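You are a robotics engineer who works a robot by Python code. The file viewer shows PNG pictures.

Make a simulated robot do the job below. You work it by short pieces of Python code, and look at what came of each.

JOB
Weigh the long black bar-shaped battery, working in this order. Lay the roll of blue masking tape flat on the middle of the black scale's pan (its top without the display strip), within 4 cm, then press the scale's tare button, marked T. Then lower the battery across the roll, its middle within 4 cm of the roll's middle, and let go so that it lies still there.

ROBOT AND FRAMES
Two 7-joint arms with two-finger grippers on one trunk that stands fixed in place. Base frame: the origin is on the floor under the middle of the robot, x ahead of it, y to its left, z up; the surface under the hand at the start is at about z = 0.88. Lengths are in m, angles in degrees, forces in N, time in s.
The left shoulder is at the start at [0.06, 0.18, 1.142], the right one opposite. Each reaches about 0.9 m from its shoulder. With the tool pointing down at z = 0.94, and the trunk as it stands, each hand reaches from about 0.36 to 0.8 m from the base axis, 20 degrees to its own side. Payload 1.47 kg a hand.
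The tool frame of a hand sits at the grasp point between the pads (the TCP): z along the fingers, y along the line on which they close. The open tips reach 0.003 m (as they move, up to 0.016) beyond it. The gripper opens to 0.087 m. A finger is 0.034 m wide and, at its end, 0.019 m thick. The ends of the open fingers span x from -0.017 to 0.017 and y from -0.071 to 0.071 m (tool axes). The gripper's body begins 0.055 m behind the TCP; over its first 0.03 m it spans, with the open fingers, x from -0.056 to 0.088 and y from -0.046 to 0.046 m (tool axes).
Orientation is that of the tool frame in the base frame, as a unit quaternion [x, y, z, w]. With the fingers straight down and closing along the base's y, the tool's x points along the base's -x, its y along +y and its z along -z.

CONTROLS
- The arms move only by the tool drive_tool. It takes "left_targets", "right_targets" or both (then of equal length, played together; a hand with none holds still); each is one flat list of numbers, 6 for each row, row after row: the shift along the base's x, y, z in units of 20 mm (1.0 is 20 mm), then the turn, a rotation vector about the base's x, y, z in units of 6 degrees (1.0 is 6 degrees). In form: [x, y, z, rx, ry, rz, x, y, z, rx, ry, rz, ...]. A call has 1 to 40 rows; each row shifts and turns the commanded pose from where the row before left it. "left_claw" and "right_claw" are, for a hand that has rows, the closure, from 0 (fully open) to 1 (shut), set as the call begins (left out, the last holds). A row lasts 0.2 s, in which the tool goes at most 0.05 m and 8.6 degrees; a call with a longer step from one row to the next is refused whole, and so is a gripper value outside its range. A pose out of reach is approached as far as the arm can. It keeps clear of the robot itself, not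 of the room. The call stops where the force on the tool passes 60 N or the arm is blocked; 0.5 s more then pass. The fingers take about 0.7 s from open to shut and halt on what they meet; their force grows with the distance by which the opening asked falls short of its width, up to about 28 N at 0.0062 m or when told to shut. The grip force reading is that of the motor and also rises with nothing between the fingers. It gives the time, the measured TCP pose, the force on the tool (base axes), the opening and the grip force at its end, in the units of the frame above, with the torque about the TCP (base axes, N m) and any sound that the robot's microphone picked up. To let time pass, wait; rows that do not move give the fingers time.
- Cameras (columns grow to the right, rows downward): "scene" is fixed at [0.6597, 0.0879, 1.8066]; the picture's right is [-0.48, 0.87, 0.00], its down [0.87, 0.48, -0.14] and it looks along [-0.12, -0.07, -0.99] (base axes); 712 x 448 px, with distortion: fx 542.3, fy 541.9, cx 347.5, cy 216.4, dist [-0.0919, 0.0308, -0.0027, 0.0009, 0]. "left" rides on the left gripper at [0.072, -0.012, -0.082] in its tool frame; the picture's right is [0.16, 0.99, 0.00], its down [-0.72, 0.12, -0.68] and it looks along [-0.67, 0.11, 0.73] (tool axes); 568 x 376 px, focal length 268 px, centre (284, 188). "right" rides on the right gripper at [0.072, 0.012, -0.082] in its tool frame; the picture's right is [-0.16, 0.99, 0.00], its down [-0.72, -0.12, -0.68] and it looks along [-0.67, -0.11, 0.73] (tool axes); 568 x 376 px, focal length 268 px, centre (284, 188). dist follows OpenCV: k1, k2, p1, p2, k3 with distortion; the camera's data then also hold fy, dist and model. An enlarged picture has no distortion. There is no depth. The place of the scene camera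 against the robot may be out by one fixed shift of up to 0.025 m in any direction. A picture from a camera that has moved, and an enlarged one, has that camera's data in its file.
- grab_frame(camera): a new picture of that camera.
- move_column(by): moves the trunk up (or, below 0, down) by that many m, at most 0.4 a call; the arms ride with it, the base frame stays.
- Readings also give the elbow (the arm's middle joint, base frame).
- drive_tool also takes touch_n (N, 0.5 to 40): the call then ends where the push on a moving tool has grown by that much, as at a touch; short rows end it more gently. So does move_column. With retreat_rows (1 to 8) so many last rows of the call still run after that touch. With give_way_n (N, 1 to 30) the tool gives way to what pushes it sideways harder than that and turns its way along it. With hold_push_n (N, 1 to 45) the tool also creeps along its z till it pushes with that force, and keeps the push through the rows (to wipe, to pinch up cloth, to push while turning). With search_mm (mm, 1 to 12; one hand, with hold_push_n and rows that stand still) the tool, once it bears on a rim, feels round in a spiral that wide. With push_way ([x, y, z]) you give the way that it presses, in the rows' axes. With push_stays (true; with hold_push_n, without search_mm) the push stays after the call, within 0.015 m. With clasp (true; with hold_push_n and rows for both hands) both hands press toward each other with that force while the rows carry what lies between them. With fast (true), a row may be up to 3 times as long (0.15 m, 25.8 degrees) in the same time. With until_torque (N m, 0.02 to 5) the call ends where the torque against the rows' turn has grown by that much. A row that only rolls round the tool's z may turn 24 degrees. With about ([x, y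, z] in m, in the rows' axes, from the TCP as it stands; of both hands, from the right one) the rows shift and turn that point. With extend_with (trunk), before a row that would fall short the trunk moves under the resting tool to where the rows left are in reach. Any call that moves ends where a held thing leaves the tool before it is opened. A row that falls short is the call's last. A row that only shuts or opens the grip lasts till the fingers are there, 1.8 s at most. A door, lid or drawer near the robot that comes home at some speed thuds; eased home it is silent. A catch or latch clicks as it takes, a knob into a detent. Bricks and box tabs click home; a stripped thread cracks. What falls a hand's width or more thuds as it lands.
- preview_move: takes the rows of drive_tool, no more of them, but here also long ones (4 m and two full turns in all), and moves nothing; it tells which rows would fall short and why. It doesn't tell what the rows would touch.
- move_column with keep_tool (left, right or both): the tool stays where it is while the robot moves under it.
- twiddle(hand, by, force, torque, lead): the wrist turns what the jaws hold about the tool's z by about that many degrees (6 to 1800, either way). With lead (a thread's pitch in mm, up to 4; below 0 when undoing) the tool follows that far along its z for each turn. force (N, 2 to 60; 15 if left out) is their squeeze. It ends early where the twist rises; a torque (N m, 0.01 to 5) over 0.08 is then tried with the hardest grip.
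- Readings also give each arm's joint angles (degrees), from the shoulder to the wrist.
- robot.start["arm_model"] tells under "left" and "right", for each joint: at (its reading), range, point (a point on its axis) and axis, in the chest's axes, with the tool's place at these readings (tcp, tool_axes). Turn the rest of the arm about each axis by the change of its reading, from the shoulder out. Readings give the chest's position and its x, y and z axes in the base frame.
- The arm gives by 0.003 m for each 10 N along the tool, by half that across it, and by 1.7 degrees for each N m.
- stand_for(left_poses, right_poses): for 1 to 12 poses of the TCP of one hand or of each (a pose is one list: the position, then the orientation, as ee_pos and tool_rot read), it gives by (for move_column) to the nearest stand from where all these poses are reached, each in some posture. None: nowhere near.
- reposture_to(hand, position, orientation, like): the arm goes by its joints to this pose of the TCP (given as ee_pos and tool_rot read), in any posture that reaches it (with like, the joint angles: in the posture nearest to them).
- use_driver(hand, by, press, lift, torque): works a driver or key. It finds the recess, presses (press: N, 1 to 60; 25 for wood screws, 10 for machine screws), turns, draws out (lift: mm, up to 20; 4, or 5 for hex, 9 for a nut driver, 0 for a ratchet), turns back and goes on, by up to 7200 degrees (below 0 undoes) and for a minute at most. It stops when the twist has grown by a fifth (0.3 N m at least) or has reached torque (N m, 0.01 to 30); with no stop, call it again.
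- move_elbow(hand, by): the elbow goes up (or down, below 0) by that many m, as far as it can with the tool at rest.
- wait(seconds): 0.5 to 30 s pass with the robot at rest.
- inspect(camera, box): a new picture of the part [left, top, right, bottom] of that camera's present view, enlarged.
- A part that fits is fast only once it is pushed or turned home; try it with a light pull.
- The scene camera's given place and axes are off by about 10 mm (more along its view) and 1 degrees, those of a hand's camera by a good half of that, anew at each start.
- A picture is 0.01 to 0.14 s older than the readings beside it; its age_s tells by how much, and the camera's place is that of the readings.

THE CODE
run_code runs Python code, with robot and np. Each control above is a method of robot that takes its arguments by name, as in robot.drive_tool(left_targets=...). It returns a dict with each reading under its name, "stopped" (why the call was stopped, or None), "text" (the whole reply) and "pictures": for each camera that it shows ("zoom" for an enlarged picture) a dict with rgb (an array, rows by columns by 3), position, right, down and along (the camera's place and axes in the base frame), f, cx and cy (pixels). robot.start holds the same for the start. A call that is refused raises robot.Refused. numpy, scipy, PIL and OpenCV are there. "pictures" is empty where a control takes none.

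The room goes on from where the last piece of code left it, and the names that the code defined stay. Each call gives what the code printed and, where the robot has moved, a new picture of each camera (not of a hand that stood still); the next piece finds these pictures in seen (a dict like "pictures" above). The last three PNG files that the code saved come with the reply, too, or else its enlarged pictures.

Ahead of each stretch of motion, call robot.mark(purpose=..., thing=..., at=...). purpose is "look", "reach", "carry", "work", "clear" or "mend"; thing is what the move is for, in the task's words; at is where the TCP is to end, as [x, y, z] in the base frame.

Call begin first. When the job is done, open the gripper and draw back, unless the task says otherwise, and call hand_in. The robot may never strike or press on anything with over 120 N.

Request:
begin()

```text
The code runs in /workdir/runs/start0.
time_s: 0.0
left_ee_pos: [0.577, 0.2855, 1.1197]
left_tool_rot: [0.0, 1.0, -0.001, 0.0]
left_force: [0.2, 0.5, -0.5]
left_torque: [0.0, 0.0, -0.01]
left_gripper_width: 0.0866
left_gripper_force: 0.0
left_joint angles: [2.4, 27.1, -2.9, 88.5, -20.8, 64.1, 4.1]
left_elbow: [0.2573, 0.292, 1.4288]
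right_ee_pos: [0.6114, -0.2129, 1.1625]
right_tool_rot: [0.0, 1.0, 0.001, 0.0]
right_force: [-0.1, 0.3, 0.1]
right_torque: [-0.03, 0.0, 0.02]
right_gripper_width: 0.0866
right_gripper_force: 0.1
right_joint angles: [-9.3, 32.2, -7.6, 77.4, -16.8, 72.3, 8.2]
right_elbow: [0.2831, -0.2482, 1.4233]
trunk travel left (down, up): [-0.142, 0.088]
chest position: [0.0302, -0.0012, 1.1418]
chest axes: [[1.0, 0.0, 0.0], [0.0, 1.0, 0.0], [0.0, 0.0, 1.0]]
at 0 s; pictures: scene, right, left
```

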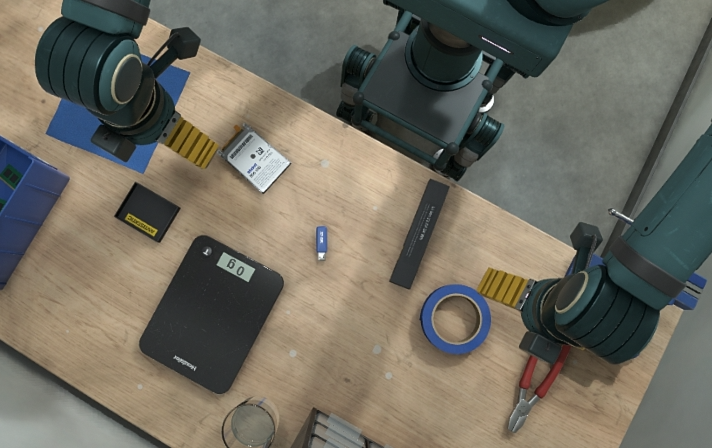

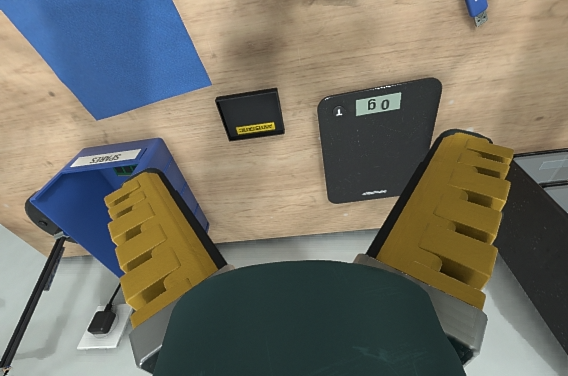

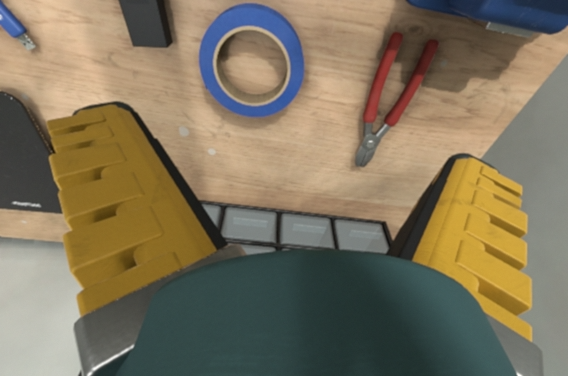

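```python
import json
print(robot.start.keys())
for k,p in robot.start['pictures'].items():
    print(k,{a:(b if a!='rgb' else b.shape) for a,b in p.items()})
print(robot.start['arm_model'])
from PIL import Image
z1=robot.inspect(camera='scene',box=[120,220,300,400])
z2=robot.inspect(camera='scene',box=[360,170,540,370])
print(z1['text'])
for n,z in (('a',z1),('b',z2)):
    p=z['pictures']['zoom']
    print({a:(b if a!='rgb' else b.shape) for a,b in p.items()})
    Image.fromarray(p['rgb']).save(n+'.png')
```

```text
dict_keys(['stopped', 'text', 'time_s', 'left_ee_pos', 'left_tool_rot', 'left_force', 'left_torque', 'left_gripper_width', 'left_gripper_force', 'left_joint angles', 'left_elbow', 'right_ee_pos', 'right_tool_rot', 'right_force', 'right_torque', 'right_gripper_width', 'right_gripper_force', 'right_joint angles', 'right_elbow', 'trunk travel left (down, up)', 'chest position', 'chest axes', 'pictures', 'arm_model'])
scene {'position': array([0.6597, 0.0879, 1.8066]), 'right': array([-0.4842,  0.8749,  0.    ]), 'down': array([ 0.8666,  0.4796, -0.1375]), 'along': array([-0.1203, -0.0666, -0.9905]), 'f': 542.3, 'cx': 347.5, 'cy': 216.4, 'fy': 541.9, 'dist': array([-0.0919,  0.0308, -0.0027,  0.0009,  0.    ]), 'model': 'radial', 'age_s': 0.039, 'rgb': (448, 712, 3)}
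right {'position': array([ 0.5404, -0.2   ,  1.246 ]), 'right': array([0.1592, 0.9872, 0.    ]), 'down': array([ 0.7227, -0.1165,  0.6813]), 'along': array([ 0.6726, -0.1084, -0.7321]), 'f': 268.1, 'cx': 284.0, 'cy': 188.0, 'age_s': 0.048, 'rgb': (376, 568, 3)}
left {'position': array([0.5055, 0.2745, 1.2017]), 'right': array([-1.582e-01,  9.874e-01,  5.000e-04]), 'down': array([0.7245, 0.1157, 0.6795]), 'along': array([ 0.6709,  0.1079, -0.7337]), 'f': 268.1, 'cx': 284.0, 'cy': 188.0, 'age_s': 0.021, 'rgb': (376, 568, 3)}
{'left': {'at': [2.45, 27.14, -2.95, 88.49, -20.8, 64.11, 4.07], 'range': [[-129.0, 129.0], [-84.0, 118.0], [-147.0, 147.0], [2.0, 147.0], [-164.0, 164.0], [-115.0, 115.0], [-172.0, 172.0]], 'point': [[0.03, 0.1229, -0.1556], [0.03, 0.1797, 0.0], [0.0798, 0.215, 0.0906], [0.2291, 0.2947, 0.2847], [0.3418, 0.3001, 0.2693], [0.5469, 0.2855, 0.1695], [0.5469, 0.2855, 0.0995]], 'axis': [[0.0, 0.3429, 0.9394], [-0.0427, 0.9385, -0.3426], [-0.4557, -0.3234, -0.8293], [-0.0884, 0.9435, -0.3194], [-0.8974, 0.0637, 0.4366], [0.0709, 0.9975, 0.0001], [0.0, -0.0001, 1.0]], 'slides': [False, False, False, False, False, False, False], 'tcp': [0.5469, 0.2855, -0.0229], 'tool_axes': [[-1.0, -0.0001, 0.0], [-0.0001, 1.0, 0.0001], [0.0, 0.0001, -1.0]]}, 'right': {'at': [-9.34, 32.22, -7.61, 77.43, -16.81, 72.34, 8.24], 'range': [[-129.0, 129.0], [-84.0, 118.0], [-147.0, 147.0], [2.0, 147.0], [-164.0, 164.0], [-115.0, 115.0], [-172.0, 172.0]], 'point': [[0.03, -0.1229, -0.1556], [0.03, -0.1797, 0.0], [0.0875, -0.2025, 0.09], [0.2533, -0.2487, 0.2815], [0.3671, -0.2432, 0.2832], [0.5826, -0.2121, 0.2139], [0.5826, -0.2121, 0.1439]], 'axis': [[0.0, 0.3429, -0.9394], [-0.1623, 0.9269, 0.3384], [0.5261, -0.2088, 0.8244], [-0.0503, 0.96, 0.2753], [0.9431, 0.1364, -0.3033], [-0.1432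, 0.9897, -0.0002], [0.0002, -0.0002, -1.0]], 'slides': [False, False, False, False, False, False, False], 'tcp': [0.5826, -0.2121, 0.0215], 'tool_axes': [[-1.0, 0.0002, -0.0002], [0.0002, 1.0, -0.0002], [0.0002, -0.0002, -1.0]]}}
2.42 times; it has an f, cx and cy of its own
{'position': array([0.6597, 0.0879, 1.8066]), 'right': array([-0.4842,  0.8749,  0.    ]), 'down': array([ 0.8666,  0.4796, -0.1375]), 'along': array([-0.1203, -0.0666, -0.9905]), 'f': 1309.7, 'cx': 696.1, 'cy': -8.8, 'age_s': 0.039, 'rgb': (449, 712, 3)}
{'position': array([0.6597, 0.0879, 1.8066]), 'right': array([-0.4842,  0.8749,  0.    ]), 'down': array([ 0.8666,  0.4796, -0.1375]), 'along': array([-0.1203, -0.0666, -0.9905]), 'f': 1195.2, 'cx': 125.9, 'cy': 102.9, 'age_s': 0.039, 'rgb': (449, 712, 3)}
at 0 s; pictures: a.png, b.png
```

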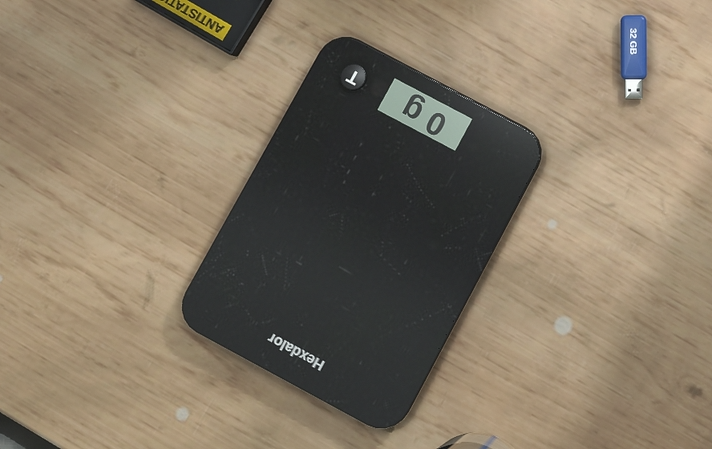

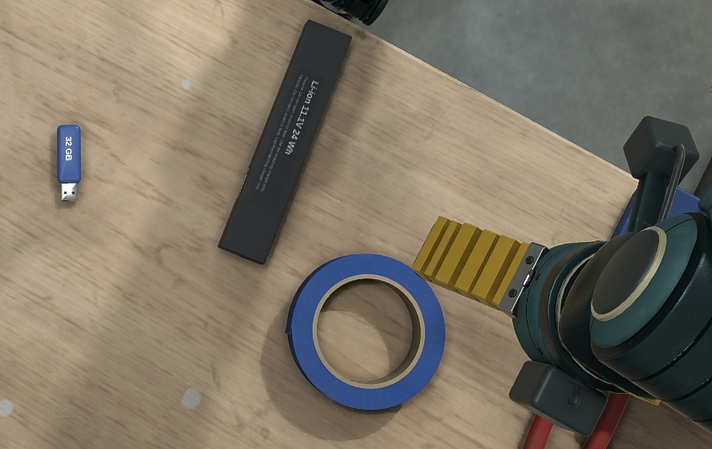

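```python
import cv2
from scipy.spatial.transform import Rotation as R
def ray(p,u,v):
    if 'dist' in p and p.get('dist') is not None:
        K=np.array([[p['f'],0,p['cx']],[0,p.get('fy',p['f']),p['cy']],[0,0,1]])
        x,y=cv2.undistortPoints(np.array([[[u,v]]],float),K,np.array(p['dist'],float))[0,0]
    else:
        x=(u-p['cx'])/p['f']; y=(v-p['cy'])/p['f']
    d=np.array(p['along'])+x*np.array(p['right'])+y*np.array(p['down'])
    return np.array(p['position'],float),d/np.linalg.norm(d)
def onz(p,u,v,z):
    o,d=ray(p,u,v); return o+d*(z-o[2])/d[2]
def proj(p,X):
    X=np.atleast_2d(X)-np.array(p['position'])
    c=np.stack([X@p['right'],X@p['down'],X@p['along']],1)
    if 'dist' in p and p.get('dist') is not None:
        K=np.array([[p['f'],0,p['cx']],[0,p.get('fy',p['f']),p['cy']],[0,0,1]])
        return cv2.projectPoints(c,np.zeros(3),np.zeros(3),K,np.array(p['dist'],float))[0][:,0]
    return np.stack([p['cx']+p['f']*c[:,0]/c[:,2],p['cy']+p['f']*c[:,1]/c[:,2]],1)
def tri(*obs):
    A=np.zeros((3,3));b=np.zeros(3);rs=[]
    for p,u,v in obs:
        o,d=ray(p,u,v);M=np.eye(3)-np.outer(d,d);A+=M;b+=M@o;rs.append((o,M))
    X=np.linalg.solve(A,b)
    return X,[round(float(np.linalg.norm(M@(X-o))),4) for o,M in rs]
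def zoom(cam,box,name=None):
    p=robot.inspect(camera=cam,box=box)['pictures']['zoom']
    if name: Image.fromarray(p['rgb']).save(name+'.png')
    return p
np.set_printoptions(precision=4,suppress=True)
S0=robot.start['pictures']
Za=z1['pictures']['zoom'];Zb=z2['pictures']['zoom']
ZL=zoom('left',[100,0,320,140],'zl')
ZR=zoom('right',[290,60,480,215],'zr')
ZL2=zoom('left',[0,0,140,230],'zl2')
```

```text
at 0 s; pictures: zl.png, zr.png, zl2.png
```

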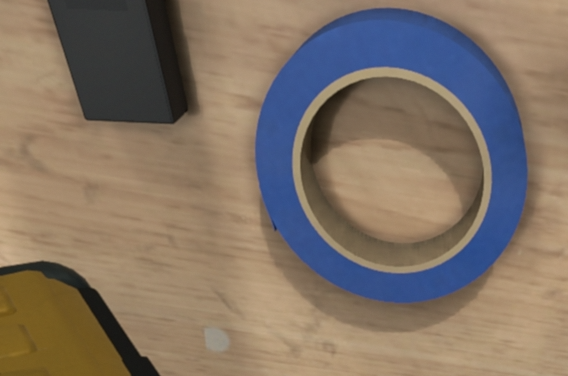

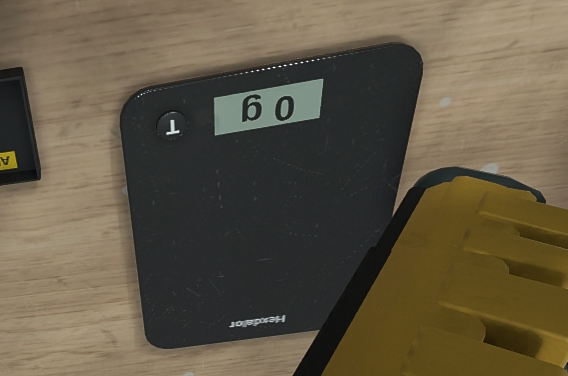

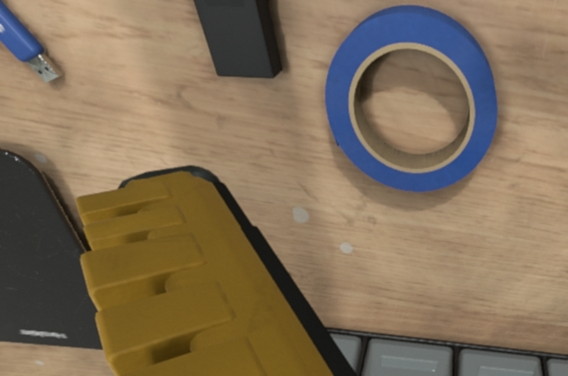

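```python
Zc=zoom('scene',[270,280,420,390],'zc')
ZR2=zoom('right',[420,0,530,140],'zr2')
print('spot1', onz(ZL,217,338,.88), onz(ZL2,301,215,.88), onz(Zb,191,398,.88))
print('spot2', onz(ZL2,346,248,.88), onz(S0['scene'],388,375,.88))
print('spot small', onz(ZL2,41,158,.88), onz(ZR,445,102,.88), onz(Za,552,224,.88))
print(tri((ZL2,41,158),(ZR,445,102)))
print(tri((ZL2,41,158),(ZR,445,102),(Za,552,224)))
print('T', tri((ZR,172,125),(Za,353,77)))
print('logo', tri((ZR,258,321),(Za,296,351)), tri((ZR,258,321),(ZL2,43,334)))
print('tape', tri((ZL,392,170),(Zb,369,331)))
print('bat', tri((ZL,85,119),(Zb,219,247)), tri((ZL,173,122),(Zb,264,264)))
```

```text
spot1 [0.7163 0.1702 0.88  ] [0.7172 0.1702 0.88  ] [0.7206 0.1779 0.88  ]
spot2 [0.7453 0.2066 0.88  ] [0.7492 0.2148 0.88  ]
spot small [ 0.6977 -0.0204  0.88  ] [0.7484 0.01   0.88  ] [0.7391 0.017  0.88  ]
(array([ 0.7101, -0.0097,  0.9025]), [0.0222, 0.0222])
(array([0.722 , 0.0014, 0.8956]), [0.0333, 0.0159, 0.0231])
T (array([ 0.7186, -0.1518,  0.9106]), [0.0033, 0.0033])
logo (array([ 0.8953, -0.0918,  0.8981]), [0.0014, 0.0014]) (array([ 0.8913, -0.094 ,  0.8981]), [0.0036, 0.0036])
tape (array([0.6095, 0.2617, 0.9103]), [0.0059, 0.0059])
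bat (array([0.6094, 0.139 , 0.9071]), [0.0031, 0.0031]) (array([0.6043, 0.1738, 0.9096]), [0.0033, 0.0033])
at 0 s; pictures: zc.png, zr2.png
```

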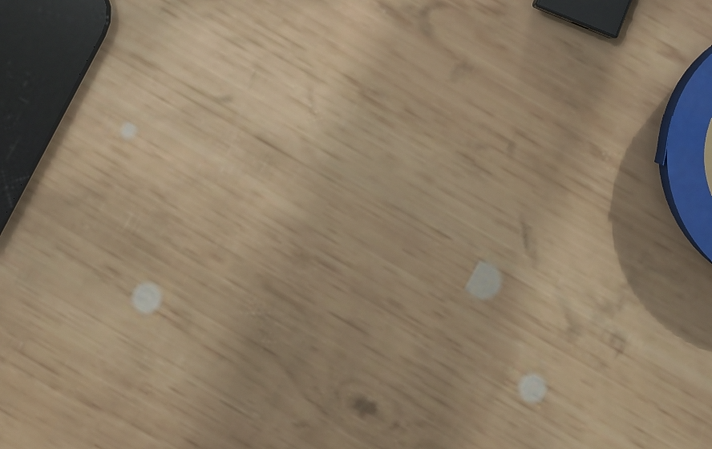

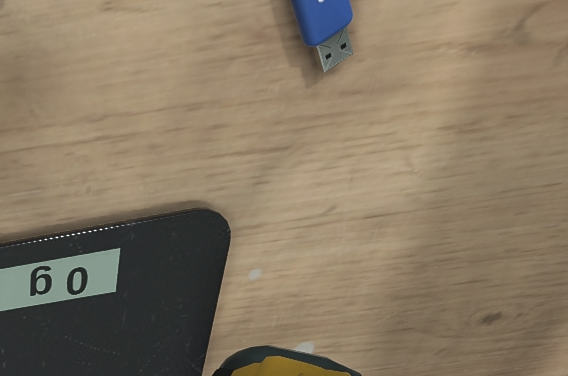

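```python
print('usb', tri((ZL2,54,78),(ZR2,339,63)), tri((ZL2,54,78),(ZR2,339,63),(Zb,68,202)))
print('knot', tri((ZR2,489,319),(Zc,365,406)), onz(ZR2,489,319,.88), onz(Zc,365,406,.88))
print('spot', tri((ZR2,254,274),(Zc,128,130)))
print('spot1', tri((ZL,217,338),(Zc,484,280)), tri((ZL2,346,248),(Zc,532,388)))
for z in (0.90,0.91,0.92):
    print('z',z)
    print(' tape L',[onz(ZL,u,v,z)[:2] for u,v in [(256,160),(527,175),(393,302),(390,22),(292,168),(491,172),(392,66),(395,273)]])
    print(' tape S',[onz(Zb,u,v,z)[:2] for u,v in [(291,332),(446,332),(369,254),(369,410),(313,331),(425,331)]])
    print(' bat S',[onz(Zb,u,v,z)[:2] for u,v in [(219,247),(264,263),(352,36),(308,19)]])
    print(' bat L',[onz(ZL,u,v,z)[:2] for u,v in [(85,119),(173,122),(147,0),(52,0)]])
print(onz(ZL,187,109,.88))
for z in (0.90,):
    print('scale S',[onz(Za,u,v,z)[:2] for u,v in [(334,26),(551,141),(397,440),(171,323),(353,77)]])
    print('scale R',[onz(ZR,u,v,z)[:2] for u,v in [(118,93),(427,38),(147,350),(172,125)]])
Zd=zoom('scene',[200,330,440,448],'zd')
Ze=zoom('scene',[410,275,510,365],'ze')
Zf=zoom('right',[318,88,378,128],'zf')
```

```text
usb (array([0.642 , 0.017 , 0.8836]), [0.0075, 0.0075]) (array([0.6399, 0.02  , 0.8846]), [0.0063, 0.0096, 0.0052])
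knot (array([0.796 , 0.1559, 0.8732]), [0.0067, 0.0067]) [0.7972 0.1463 0.88  ] [0.7894 0.159  0.88  ]
spot (array([0.744 , 0.0133, 0.8788]), [0.0059, 0.0059])
spot1 (array([0.718 , 0.1741, 0.8817]), [0.0044, 0.0044]) (array([0.7468, 0.2113, 0.882 ]), [0.0051, 0.0051])
z 0.9
 tape L [array([0.6144, 0.2003]), array([0.6026, 0.3123]), array([0.6698, 0.2613]), array([0.5576, 0.2514]), array([0.6153, 0.2149]), array([0.6038, 0.2972]), array([0.5716, 0.2532]), array([0.655 , 0.2611])]
 tape S [array([0.6409, 0.2182]), array([0.5849, 0.3194]), array([0.5614, 0.2426]), array([0.6631, 0.2952]), array([0.6323, 0.2323]), array([0.5919, 0.3054])]
 bat S [array([0.6115, 0.1413]), array([0.6056, 0.1766]), array([0.4195, 0.1544]), array([0.4241, 0.1184])]
 bat L [array([0.6094, 0.1338]), array([0.605 , 0.1683]), array([0.5648, 0.1645]), array([0.5702, 0.1307])]
z 0.91
 tape L [array([0.6108, 0.2028]), array([0.5994, 0.311 ]), array([0.6644, 0.2618]), array([0.5559, 0.2522]), array([0.6117, 0.2169]), array([0.6005, 0.2964]), array([0.5694, 0.2539]), array([0.65  , 0.2615])]
 tape S [array([0.6411, 0.2168]), array([0.5858, 0.3168]), array([0.5625, 0.2409]), array([0.6631, 0.2929]), array([0.6326, 0.2307]), array([0.5926, 0.303 ])]
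 bat S [array([0.612 , 0.1408]), array([0.6062, 0.1756]), array([0.4221, 0.1536]), array([0.4267, 0.1181])]
 bat L [array([0.6059, 0.1385]), array([0.6017, 0.1718]), array([0.5628, 0.1681]), array([0.568 , 0.1355])]
z 0.92
 tape L [array([0.6072, 0.2052]), array([0.5961, 0.3098]), array([0.6589, 0.2622]), array([0.5541, 0.2529]), array([0.608 , 0.2189]), array([0.5973, 0.2957]), array([0.5672, 0.2546]), array([0.6451, 0.262 ])]
 tape S [array([0.6413, 0.2154]), array([0.5866, 0.3143]), array([0.5636, 0.2392]), array([0.6631, 0.2906]), array([0.6329, 0.2291]), array([0.5934, 0.3006])]
 bat S [array([0.6126, 0.1402]), array([0.6068, 0.1747]), array([0.4248, 0.1529]), array([0.4293, 0.1178])]
 bat L [array([0.6025, 0.1432]), array([0.5984, 0.1754]), array([0.5608, 0.1718]), array([0.5659, 0.1403])]
[0.6054 0.1678 0.88  ]
scale S [array([ 0.6931, -0.1818]), array([ 0.6889, -0.01  ]), array([ 0.9107, -0.0013]), array([ 0.9191, -0.1737]), array([ 0.7171, -0.1519])]
scale R [array([ 0.7027, -0.1818]), array([ 0.6984, -0.02  ]), array([ 0.9126, -0.1757]), array([ 0.7268, -0.1527])]
at 0 s; pictures: zd.png, ze.png, zf.png
```

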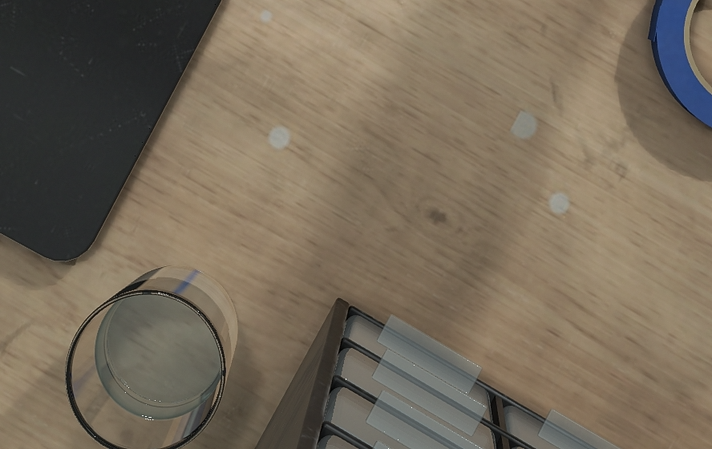

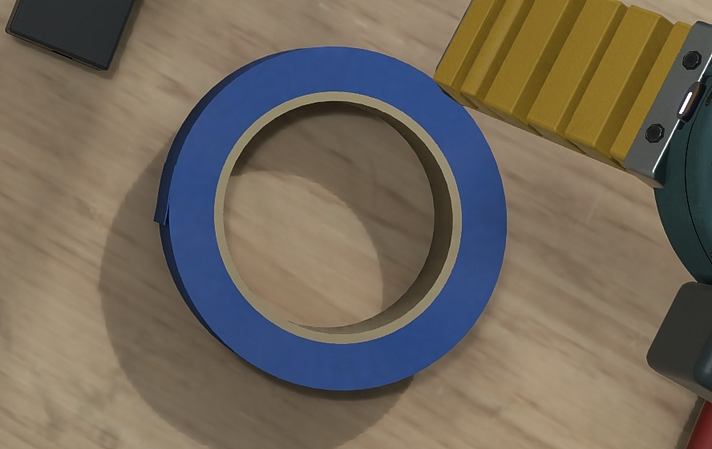

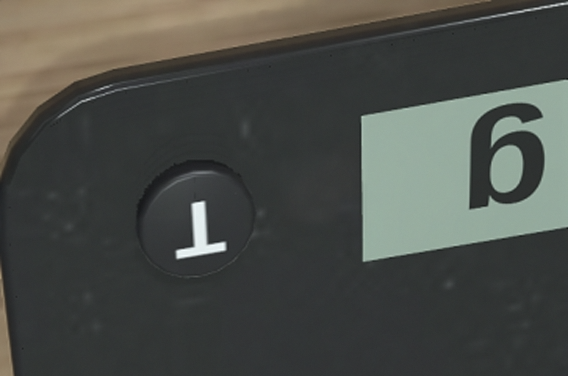

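```python
from scipy.optimize import least_squares
from scipy.ndimage import map_coordinates, gaussian_filter
def circ(c,r,z,a): return np.stack([c[0]+r*np.cos(a),c[1]+r*np.sin(a),np.full_like(a,z)],1)
def draw(p,curves,name,sc=2):
    im=cv2.resize(p['rgb'],None,fx=sc,fy=sc,interpolation=cv2.INTER_CUBIC).copy()
    for X,col in curves:
        for u,v in proj(p,X):
            if abs(u)<1e4 and abs(v)<1e4: cv2.circle(im,(int(round((u+.5)*sc-.5)),int(round((v+.5)*sc-.5))),1,col,-1)
    Image.fromarray(im).save(name+'.png')
def fitc(P):
    P=np.array(P)[:,:2]
    A=np.c_[2*P,np.ones(len(P))];s=np.linalg.lstsq(A,(P**2).sum(1),rcond=None)[0]
    return s[:2],np.sqrt(s[2]+s[0]**2+s[1]**2)
def blue_edges(p):
    im=p['rgb'].astype(float)
    m=((im[...,2]-im[...,0])>25).astype(np.uint8)
    cs,h=cv2.findContours(m,cv2.RETR_CCOMP,cv2.CHAIN_APPROX_NONE)
    idx=sorted(range(len(cs)),key=lambda i:-cv2.contourArea(cs[i]))
    return [cs[i][:,0,:] for i in idx[:2]]
for nm,p in (('L',ZL),('S',Ze)):
    o,i=blue_edges(p)
    for z in (0.904,0.91,0.916):
        print(nm,z,fitc([onz(p,u,v,z) for u,v in o[::5]]),fitc([onz(p,u,v,z) for u,v in i[::5]]))
a=np.linspace(0,2*np.pi,120)
for nm,p in (('L',ZL),('S',Ze)):
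    o,i=blue_edges(p)
    cur=[]
    for h,col in ((0.024,(255,0,0)),(0.036,(0,255,0))):
        c,r=fitc([onz(p,u,v,.88+h) for u,v in i[::5]])
        cur+=[(circ(c,r*0.925,.88,a),col)]
    cur+=[(circ(c,r*0.925,.88+h,a),(255,255,0))]
    draw(p,cur,'fit'+nm)
R0=R.from_quat([0,1,0,0])
def ori(tilt,yaw): return R.from_euler('z',yaw,degrees=True)*R.from_euler('y',-tilt,degrees=True)*R0
print(ori(40,0).as_matrix())
def prev(hand,poses,st):
    p=np.array(st[hand+'_ee_pos']);q=R.from_quat(st[hand+'_tool_rot']);rows=[]
    for P,Q in poses:
        rows+=list((np.array(P)-p)/.02)+list((Q*q.inv()).as_rotvec(degrees=True)/6);p=np.array(P);q=Q
    return robot.preview_move(**{hand+'_targets':[float(x) for x in rows]})['text']
for t in (30,35,40):
    print(t,prev('left',[([.58,.302,.97],ori(t,0)),([.607,.302,.907],ori(t,0)),([.62,.28,.98],ori(t,0)),([.80,-.04,.97],ori(t,-3)),([.81,-.043,.96],ori(t,-3)),([.82,-.045,.95],ori(t,-3)),([.83,-.047,.93],ori(t,-3))],robot.start))
```

```text
L 0.904 (array([0.6104, 0.257 ]), np.float64(0.05651234701717041)) (array([0.612 , 0.2568]), np.float64(0.04141060756955087))
L 0.91 (array([0.6083, 0.2574]), np.float64(0.05537336790362701)) (array([0.6099, 0.2572]), np.float64(0.04057599673509177))
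L 0.916 (array([0.6062, 0.2577]), np.float64(0.05423438879007519)) (array([0.6077, 0.2575]), np.float64(0.039741385900642856))
S 0.904 (array([0.6128, 0.2664]), np.float64(0.0574283062489372)) (array([0.6124, 0.2676]), np.float64(0.042004179325177186))
S 0.91 (array([0.6131, 0.2653]), np.float64(0.05704655371459622)) (array([0.6128, 0.2664]), np.float64(0.04172495810208846))
S 0.916 (array([0.6134, 0.2641]), np.float64(0.05666480118026119)) (array([0.6131, 0.2652]), np.float64(0.04144573687901285))
[[-0.766   0.      0.6428]
 [ 0.      1.      0.    ]
 [-0.6428  0.     -0.766 ]]
30 left hand would fall short: row 7 (row 7: the arm is stretched; short by 0.01 m and 0.0 degrees; no clear posture reaches the last pose from here; it does with the tool turned by [-2.0, -30.0, 0.0] degrees about the base axes; with extend_with the robot looks for a place from which the rows are in reach)
35 every row is in reach
40 every row is in reach
at 0 s; pictures: scene, fitL.png, fitS.png
```

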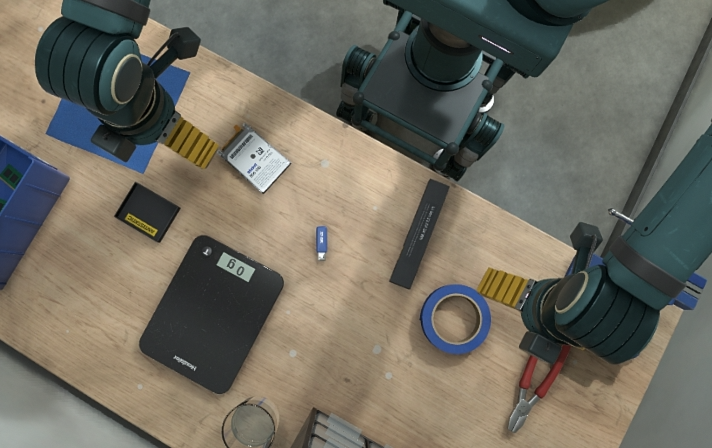

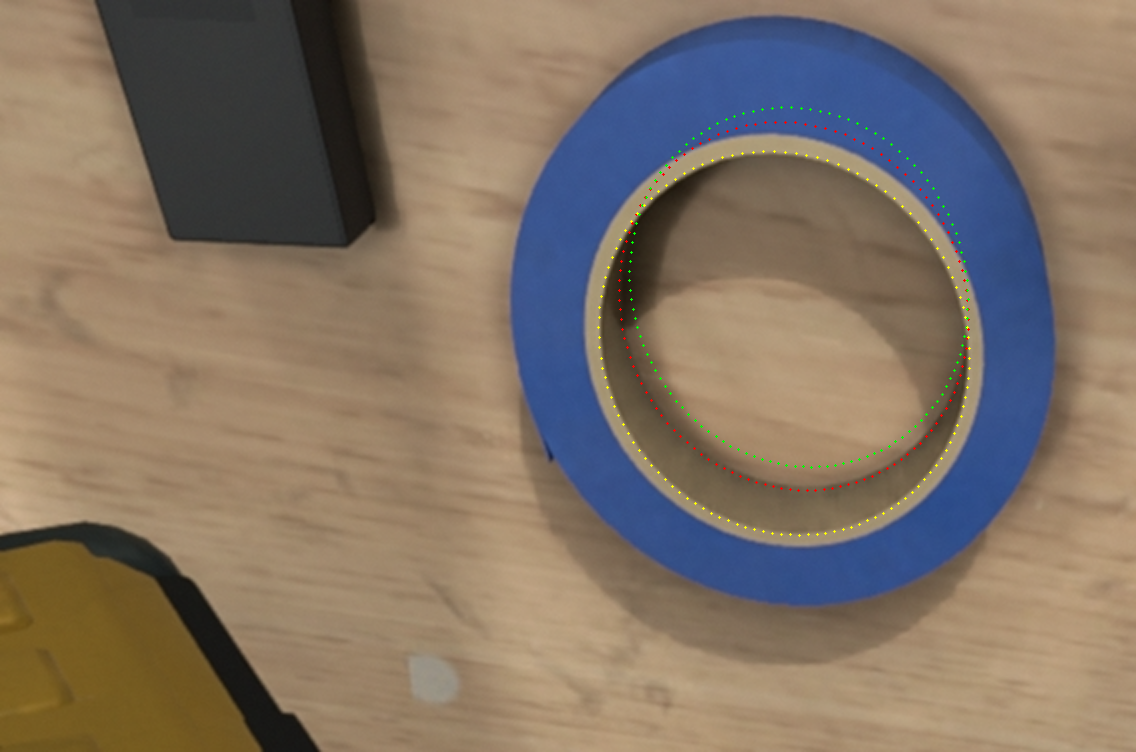

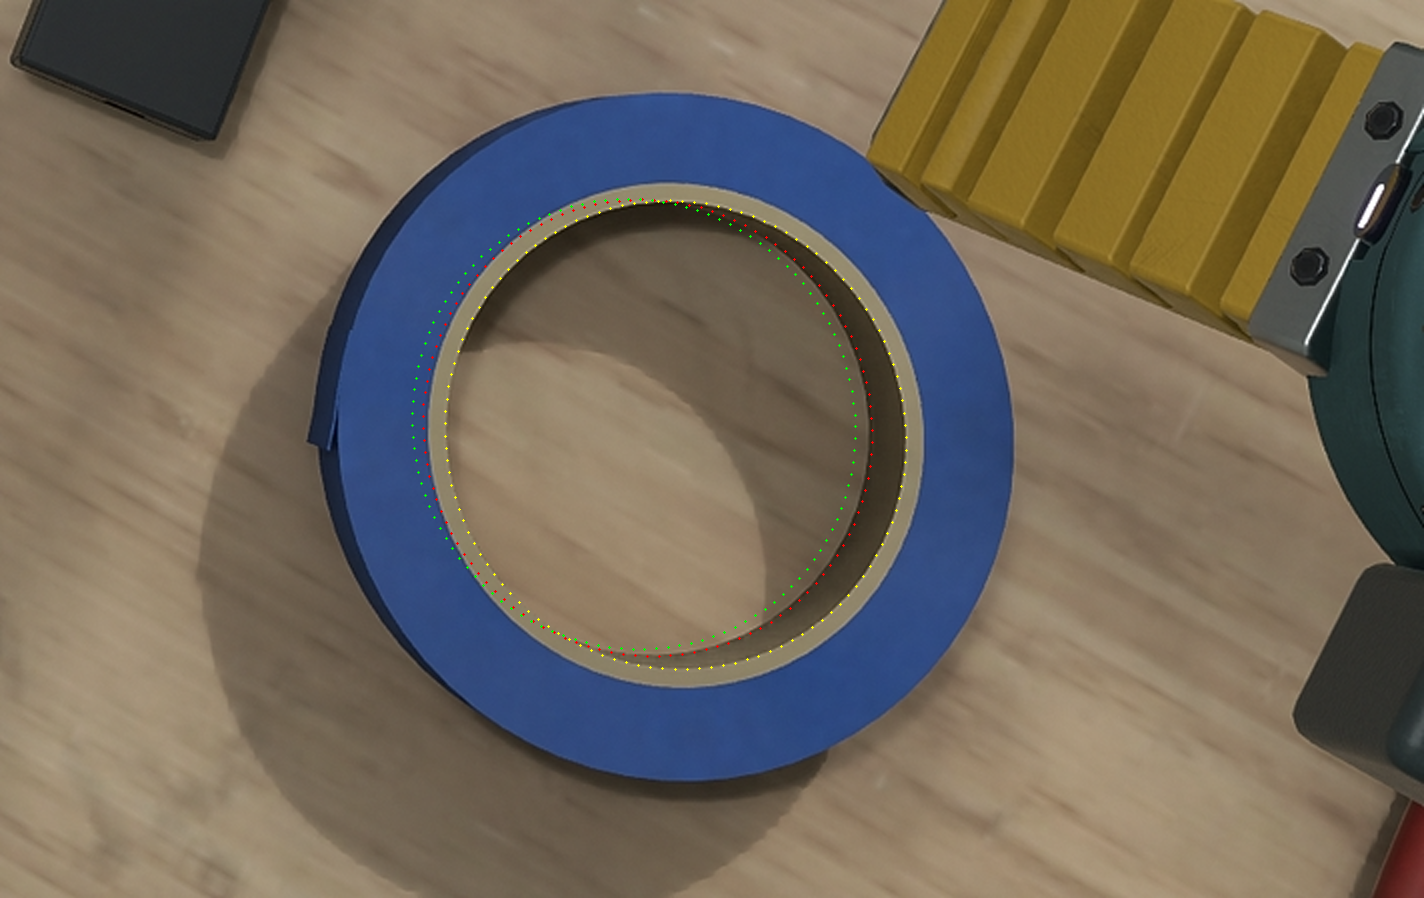

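```python
from scipy.spatial.transform import Slerp
from scipy.interpolate import PchipInterpolator
ST=dict(robot.start)
def pose(h): return np.array(ST[h+'_ee_pos'],float),R.from_quat(ST[h+'_tool_rot'])
def path(h,pts,Q=None,n=None,step=0.03,ease=True,rot_span=(0,1)):
    p0,q0=pose(h); Q=q0 if Q is None else Q
    P=np.array([p0]+[np.array(x,float) for x in pts])
    d=np.r_[0,np.cumsum(np.linalg.norm(np.diff(P,axis=0),axis=1)+1e-6)]
    f=PchipInterpolator(d/d[-1],P)
    ang=np.degrees((Q*q0.inv()).magnitude())
    if n is None: n=int(max(2,np.ceil(max(d[-1]/step,ang/(rot_span[1]-rot_span[0])/5.))))
    t=np.linspace(0,1,n+1); s=(3*t**2-2*t**3)*.8+.2*t if ease else t
    X=f(s); sl=Slerp([0,1],R.concatenate([q0,Q]))(np.clip((s-rot_span[0])/(rot_span[1]-rot_span[0]),0,1))
    rows=[]
    for i in range(n):
        rows+=list((X[i+1]-X[i])/.02)+list((sl[i+1]*sl[i].inv()).as_rotvec(degrees=True)/6)
    return [float(x) for x in rows]
def drive(show=True,**kw):
    r=robot.drive_tool(**kw)
    ST.update({k:v for k,v in r.items() if k!='pictures'})
    if show: print(r['text'],'\nstopped:',r['stopped'],'\n')
    return r
QT=ori(32,0)
rows=path('left',[[.603,.303,.945]],QT,step=.025)
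print(robot.preview_move(left_targets=rows)['text'])
robot.mark(purpose='reach',thing='roll of blue masking tape',at=[.612,.303,.904])
r=drive(left_targets=rows,left_claw=0.4)
```

```text
every row is in reach
time_s: 2.0
left_ee_pos: [0.6021, 0.3025, 0.9448]
left_tool_rot: [-0.001, 0.961, -0.001, 0.276]
left_force: [-0.3, 0.8, 0.0]
left_torque: [-0.04, 0.01, 0.0]
left_gripper_width: 0.0531
left_gripper_force: 4.1
left_joint angles: [1.1, 37.7, -19.1, 110.8, -31.9, -3.8, 14.1]
left_elbow: [0.3079, 0.2845, 1.3861]
right_ee_pos: [0.6115, -0.2129, 1.1625]
right_tool_rot: [0.0, 1.0, 0.001, 0.0]
right_force: [0.5, -1.0, -0.1]
right_torque: [-0.01, -0.02, -0.02]
right_gripper_width: 0.0866
right_gripper_force: 0.0
right_joint angles: [-9.3, 32.2, -7.6, 77.4, -16.8, 72.3, 8.2]
right_elbow: [0.2831, -0.2482, 1.4233]
left joints allow a turn about the tool's z of: [280.0, -280.0]
trunk travel left (down, up): [-0.142, 0.088]
chest position: [0.0303, -0.0012, 1.1418]
chest axes: [[1.0, 0.0, -0.0001], [0.0, 1.0, 0.0], [0.0001, 0.0, 1.0]] 
stopped: None
at 2 s; pictures: scene, left
```

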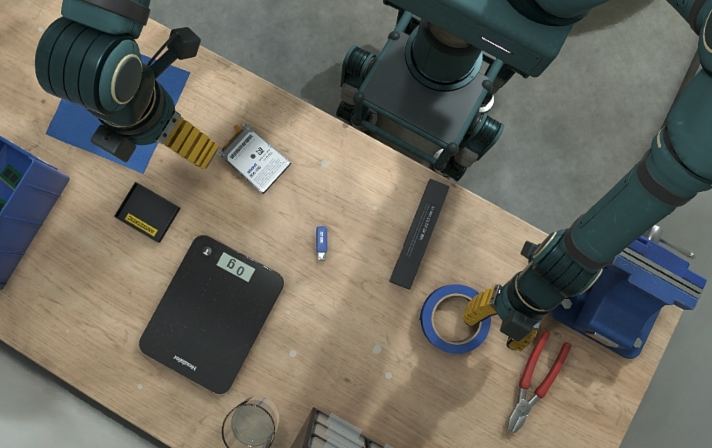

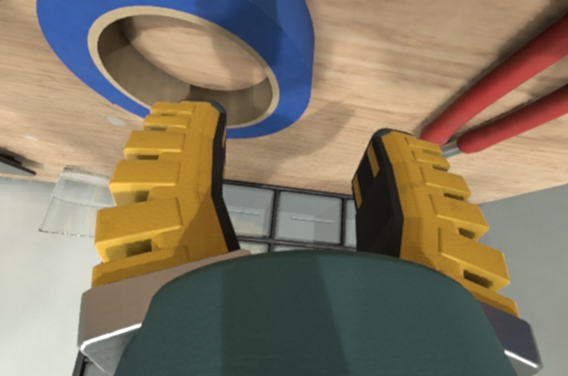

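```python
L1=seen['left'];S1=seen['scene']
ZL3=zoom('left',[30,0,330,190],'zl3')
def inner_pts(p,seed):
    im=p['rgb'].astype(float); b=gaussian_filter(im[...,2]-im[...,0],1)
    out=[]
    for a_ in np.linspace(0,2*np.pi,90,endpoint=False):
        rr=np.arange(5,400,.25);u=seed[0]+rr*np.cos(a_);v=seed[1]+rr*np.sin(a_)
        ok=(u>0)&(v>0)&(u<b.shape[1]-1)&(v<b.shape[0]-1);u=u[ok];v=v[ok]
        s=map_coordinates(b,[v,u],order=1);k=np.argmax(s>30)
        if s[k]>30: out.append((u[k],v[k]))
    return np.array(out)
P3=inner_pts(ZL3,(290,120));P0=inner_pts(ZL,(392,170))
def res(x,sets):
    return np.concatenate([[np.linalg.norm(onz(p,u,v,x[2])[:2]-x[:2])-x[3] for u,v in P] for p,P in sets])
s=least_squares(res,[.612,.258,.904,.041],args=([(ZL3,P3),(ZL,P0)],),loss='cauchy',f_scale=.001);print(s.x,np.median(np.abs(s.fun)))
for z in (.9,.904,.908):
    s=least_squares(lambda x:res([x[0],x[1],z,x[2]],[(ZL3,P3)]) if False else res(np.array([x[0],x[1],z,x[2]]),[(ZL3,P3)]),[.612,.258,.041],loss='cauchy',f_scale=.0005);print(z,s.x,np.median(np.abs(s.fun)))
print('spot1',tri((ZL,217,338),(L1,116,121)) , tri((ZL2,346,248),(L1,116,121)))
print(L1['position'])
Zg=zoom('scene',[410,260,570,370],'zg')
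```

```text
[0.6135 0.257  0.9005 0.0417] 0.0003560659247849457
0.9 [0.6142 0.2579 0.0413] 7.83672573096382e-05
0.904 [0.6082 0.2597 0.0391] 7.35401794740749e-05
0.908 [0.6021 0.2616 0.0369] 6.876351469607342e-05
spot1 (array([0.7209, 0.169 , 0.8737]), [0.001, 0.001]) (array([0.7279, 0.1906, 0.8818]), [0.022, 0.022])
[0.4992 0.2926 0.9761]
at 2 s; pictures: zl3.png, zg.png
```

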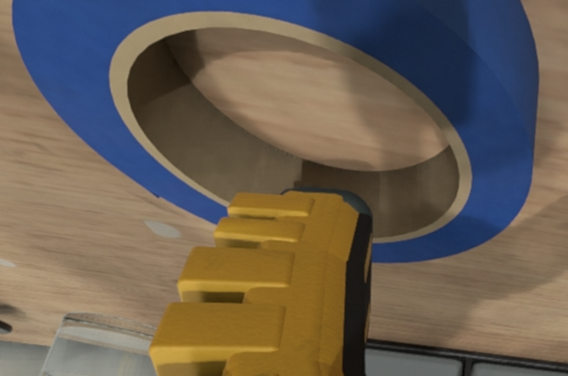

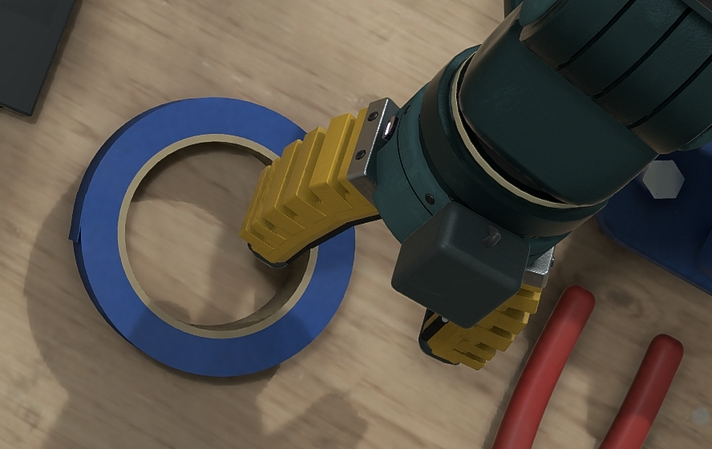

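```python
p,q=pose('left')
for z in (.94,):
    a1=onz(Zg,283,266,z);a2=onz(Zg,422,347,z);print(a1,a2,(a1+a2)/2)
print(p+q.apply([-.017,0,.010]))
def box(p,q,xs,ys,zs,n=12):
    out=[]
    for y in ys:
        for z in zs: out+=[[x,y,z] for x in np.linspace(*xs,n)]
    for x in xs:
        for z in zs: out+=[[x,y,z] for y in np.linspace(*ys,n)]
        for y in ys: out+=[[x,y,z] for z in np.linspace(*zs,n)]
    return p+q.apply(out)
w=ST['left_gripper_width']/2
cur=[(box(p,q,(-.017,.017),(s*w,s*(w+.019)),(-.015,.012)),(255,0,0)) for s in (1,-1)]
draw(Zg,cur,'g1',1);draw(L1,cur,'g2',2)
```

```text
[0.6124 0.2887 0.94  ] [0.6138 0.3512 0.94  ] [0.6131 0.3199 0.94  ]
[0.6218 0.3025 0.9453]
at 2 s; pictures: g1.png, g2.png
```

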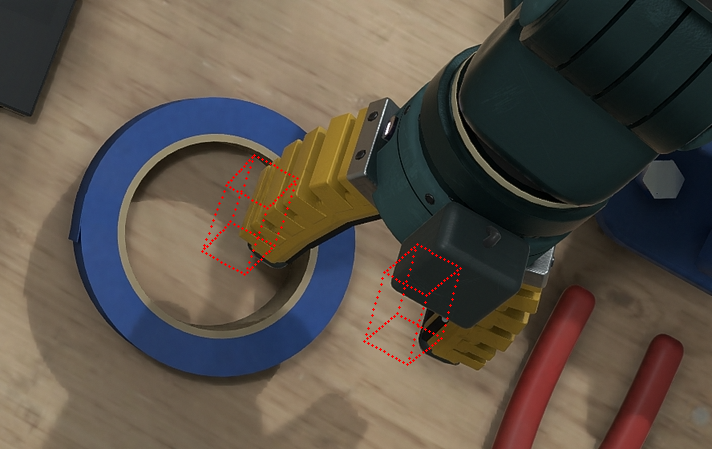

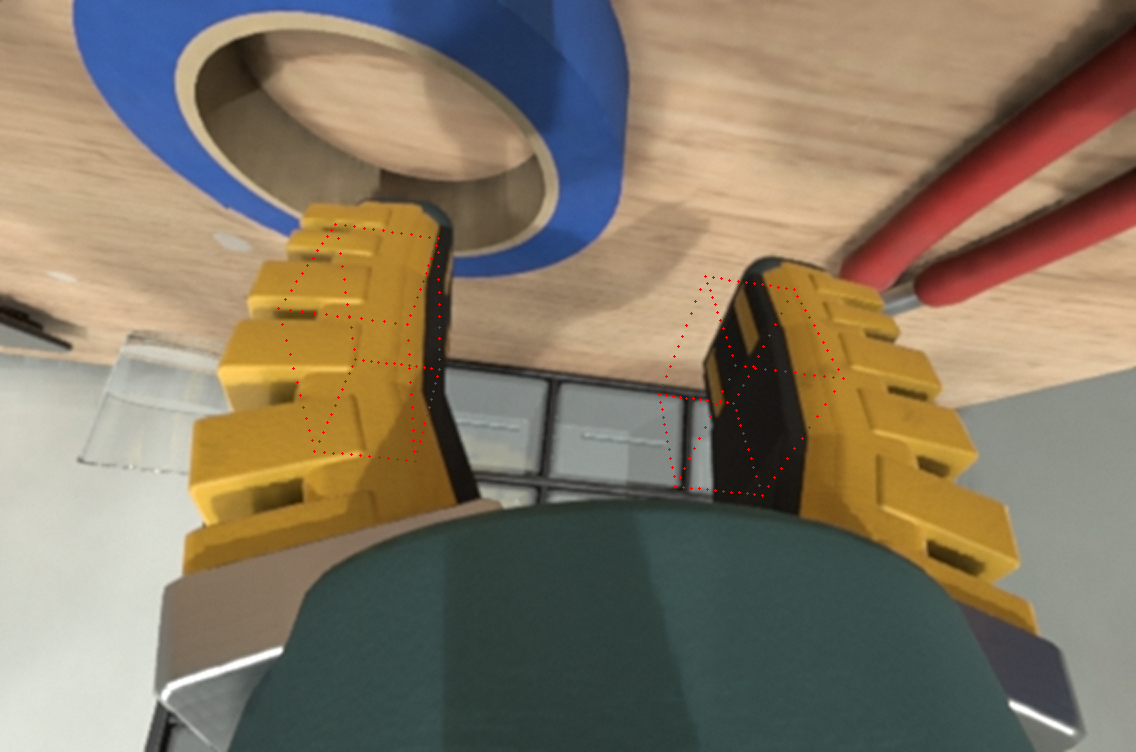

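```python
robot.mark(purpose='reach',thing='roll of blue masking tape',at=[.615,.2965,.9035])
r=drive(left_targets=path('left',[[.612,.2968,.922],[.615,.2965,.9035]],QT,n=6),touch_n=4)
if r['stopped'] is None:
    r=drive(left_targets=[0]*6,left_claw=1.0)
```

```text
time_s: 4.2
left_ee_pos: [0.6161, 0.2973, 0.9011]
left_tool_rot: [0.0, 0.962, -0.001, 0.275]
left_force: [-0.1, 1.2, -0.6]
left_torque: [-0.04, -0.02, -0.03]
left_gripper_width: 0.0531
left_gripper_force: 3.8
left_joint angles: [0.8, 44.9, -20.5, 107.4, -30.1, -7.5, 14.3]
left_elbow: [0.3425, 0.2785, 1.3522]
right_ee_pos: [0.6115, -0.2129, 1.1624]
right_tool_rot: [0.0, 1.0, 0.001, 0.0]
right_force: [0.8, -0.1, -0.3]
right_torque: [0.01, -0.02, -0.01]
right_gripper_width: 0.0866
right_gripper_force: 0.0
right_joint angles: [-9.3, 32.2, -7.6, 77.4, -16.8, 72.3, 8.2]
right_elbow: [0.2831, -0.2482, 1.4233]
left joints allow a turn about the tool's z of: [280.0, -330.0]
trunk travel left (down, up): [-0.142, 0.088]
chest position: [0.0304, -0.0012, 1.1418]
chest axes: [[1.0, 0.0, -0.0002], [0.0, 1.0, 0.0], [0.0002, 0.0, 1.0]] 
stopped: None 

time_s: 5.2
left_ee_pos: [0.6165, 0.2975, 0.9038]
left_tool_rot: [-0.001, 0.962, 0.002, 0.274]
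left_force: [-0.7, 0.0, 3.3]
left_mean force: [-0.17, -0.17, 0.53]
left_torque: [-0.15, 0.01, 0.0]
left_gripper_width: 0.0113
left_gripper_force: 29.8
left_joint angles: [0.4, 44.8, -20.9, 107.4, -29.9, -7.3, 14.3]
left_elbow: [0.3414, 0.275, 1.3539]
right_ee_pos: [0.6111, -0.213, 1.1627]
right_tool_rot: [0.0, 1.0, 0.001, 0.0]
right_force: [0.1, 0.5, 0.5]
right_mean force: [-0.23, -0.29, -0.12]
right_torque: [0.02, 0.01, -0.01]
right_gripper_width: 0.0866
right_gripper_force: 0.1
right_joint angles: [-9.3, 32.2, -7.6, 77.4, -16.8, 72.3, 8.2]
right_elbow: [0.2831, -0.2482, 1.4233]
left joints allow a turn about the tool's z of: [280.0, -330.0]
trunk travel left (down, up): [-0.142, 0.088]
chest position: [0.0299, -0.0012, 1.1418]
chest axes: [[1.0, 0.0, 0.0003], [0.0, 1.0, 0.0], [-0.0003, 0.0, 1.0]] 
stopped: None
at 5 s; pictures: scene, left
```

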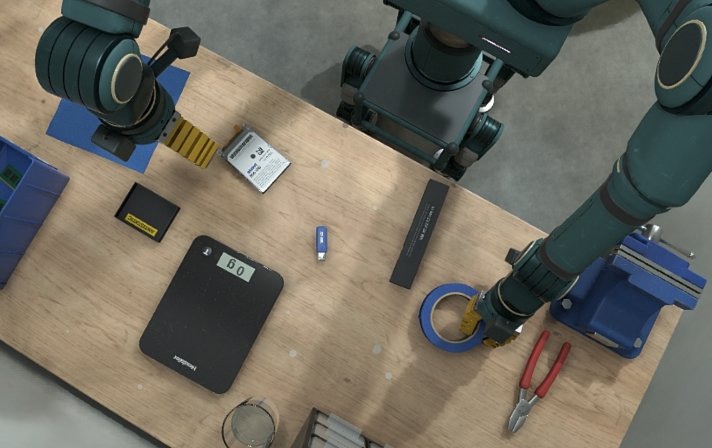

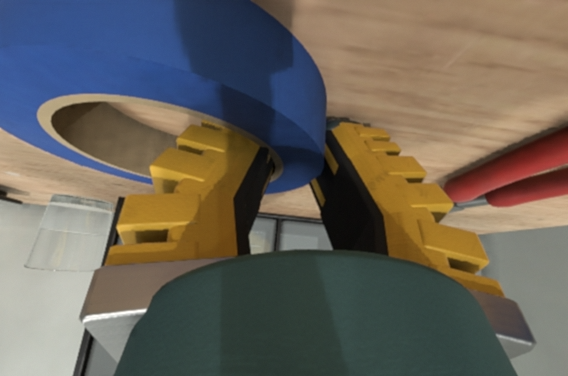

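```python
g=robot.grab_frame(camera='left');print(g['text'],[k for k in g])
L2=g['pictures']['left'];Image.fromarray(L2['rgb']).resize((1136,752)).save('l2.png')
Zh=zoom('scene',[410,260,570,370],'zh')
ZL4=zoom('left',[200,90,420,250],'zl4')
```

```text
taken ['stopped', 'text', 'taken', 'pictures']
at 5 s; pictures: l2.png, zh.png, zl4.png
```

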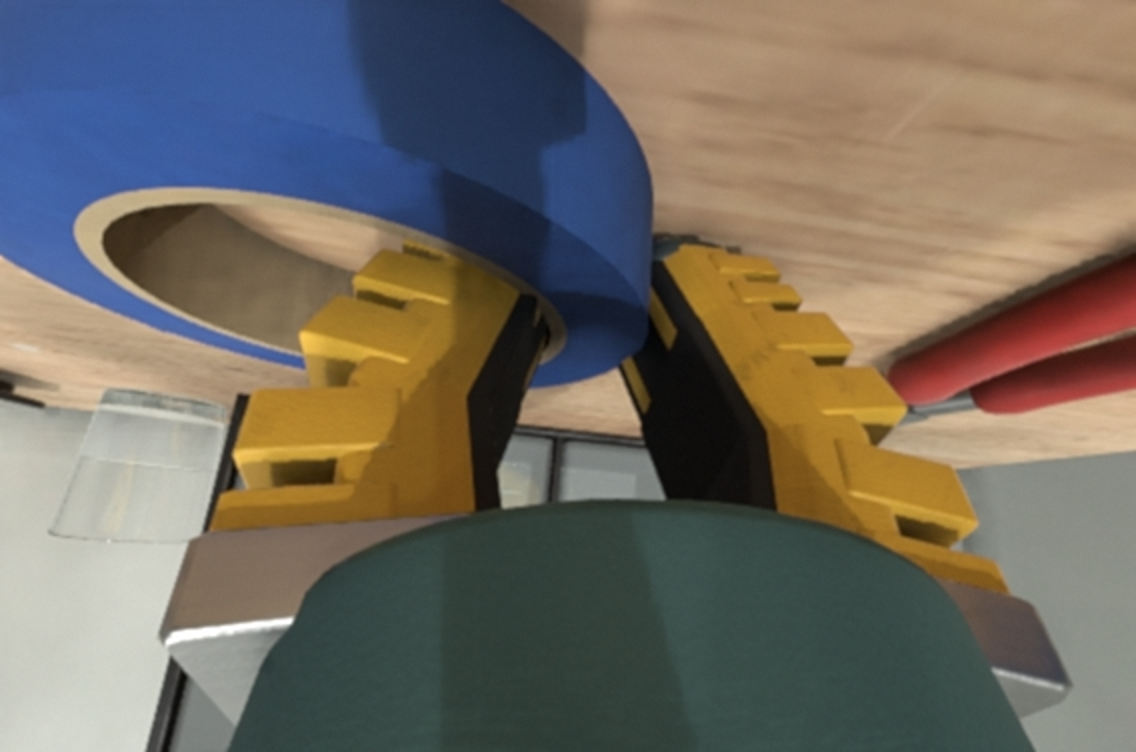

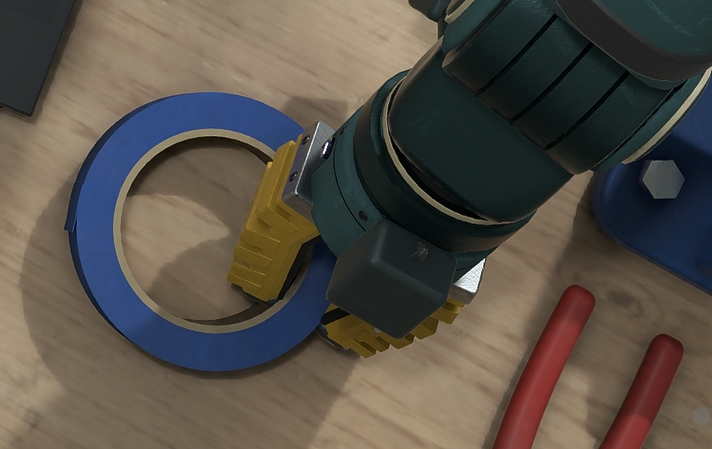

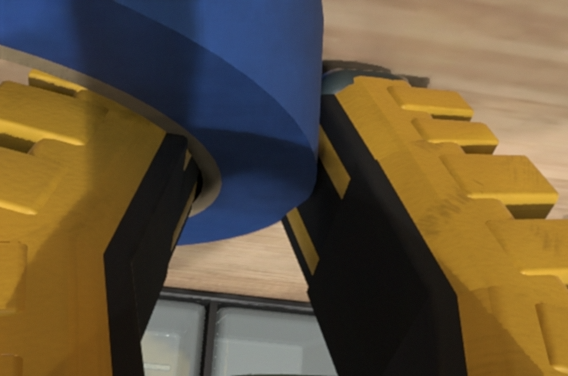

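```python
def drive(show=True,**kw):
    r=robot.drive_tool(**kw)
    ST.update({k:v for k,v in r.items() if k!='pictures'})
    hs=[h for h in ('left','right') if h+'_targets' not in kw]
    if show: print('\n'.join(l for l in r['text'].split('\n') if not any(l.startswith(h+'_') for h in hs) and not l.startswith(('chest','trunk'))),'\nstopped:',r['stopped'],'\n')
    return r
robot.mark(purpose='carry',thing='roll of blue masking tape',at=[.822,-.05,.925])
r=drive(left_targets=path('left',[[.619,.2965,.93],[.635,.287,.962]],QT,n=5))
```

```text
time_s: 6.7
left_ee_pos: [0.6357, 0.2854, 0.9625]
left_tool_rot: [0.0, 0.961, 0.0, 0.276]
left_force: [-0.1, 0.2, -1.4]
left_torque: [0.03, 0.01, -0.02]
left_gripper_width: 0.011
left_gripper_force: 29.8
left_joint angles: [-0.5, 38.9, -17.1, 105.2, -30.0, 1.8, 14.3]
left_elbow: [0.3131, 0.2754, 1.3852]
left joints allow a turn about the tool's z of: [230.0, -260.0] 
stopped: None
at 7 s; pictures: scene, left
```

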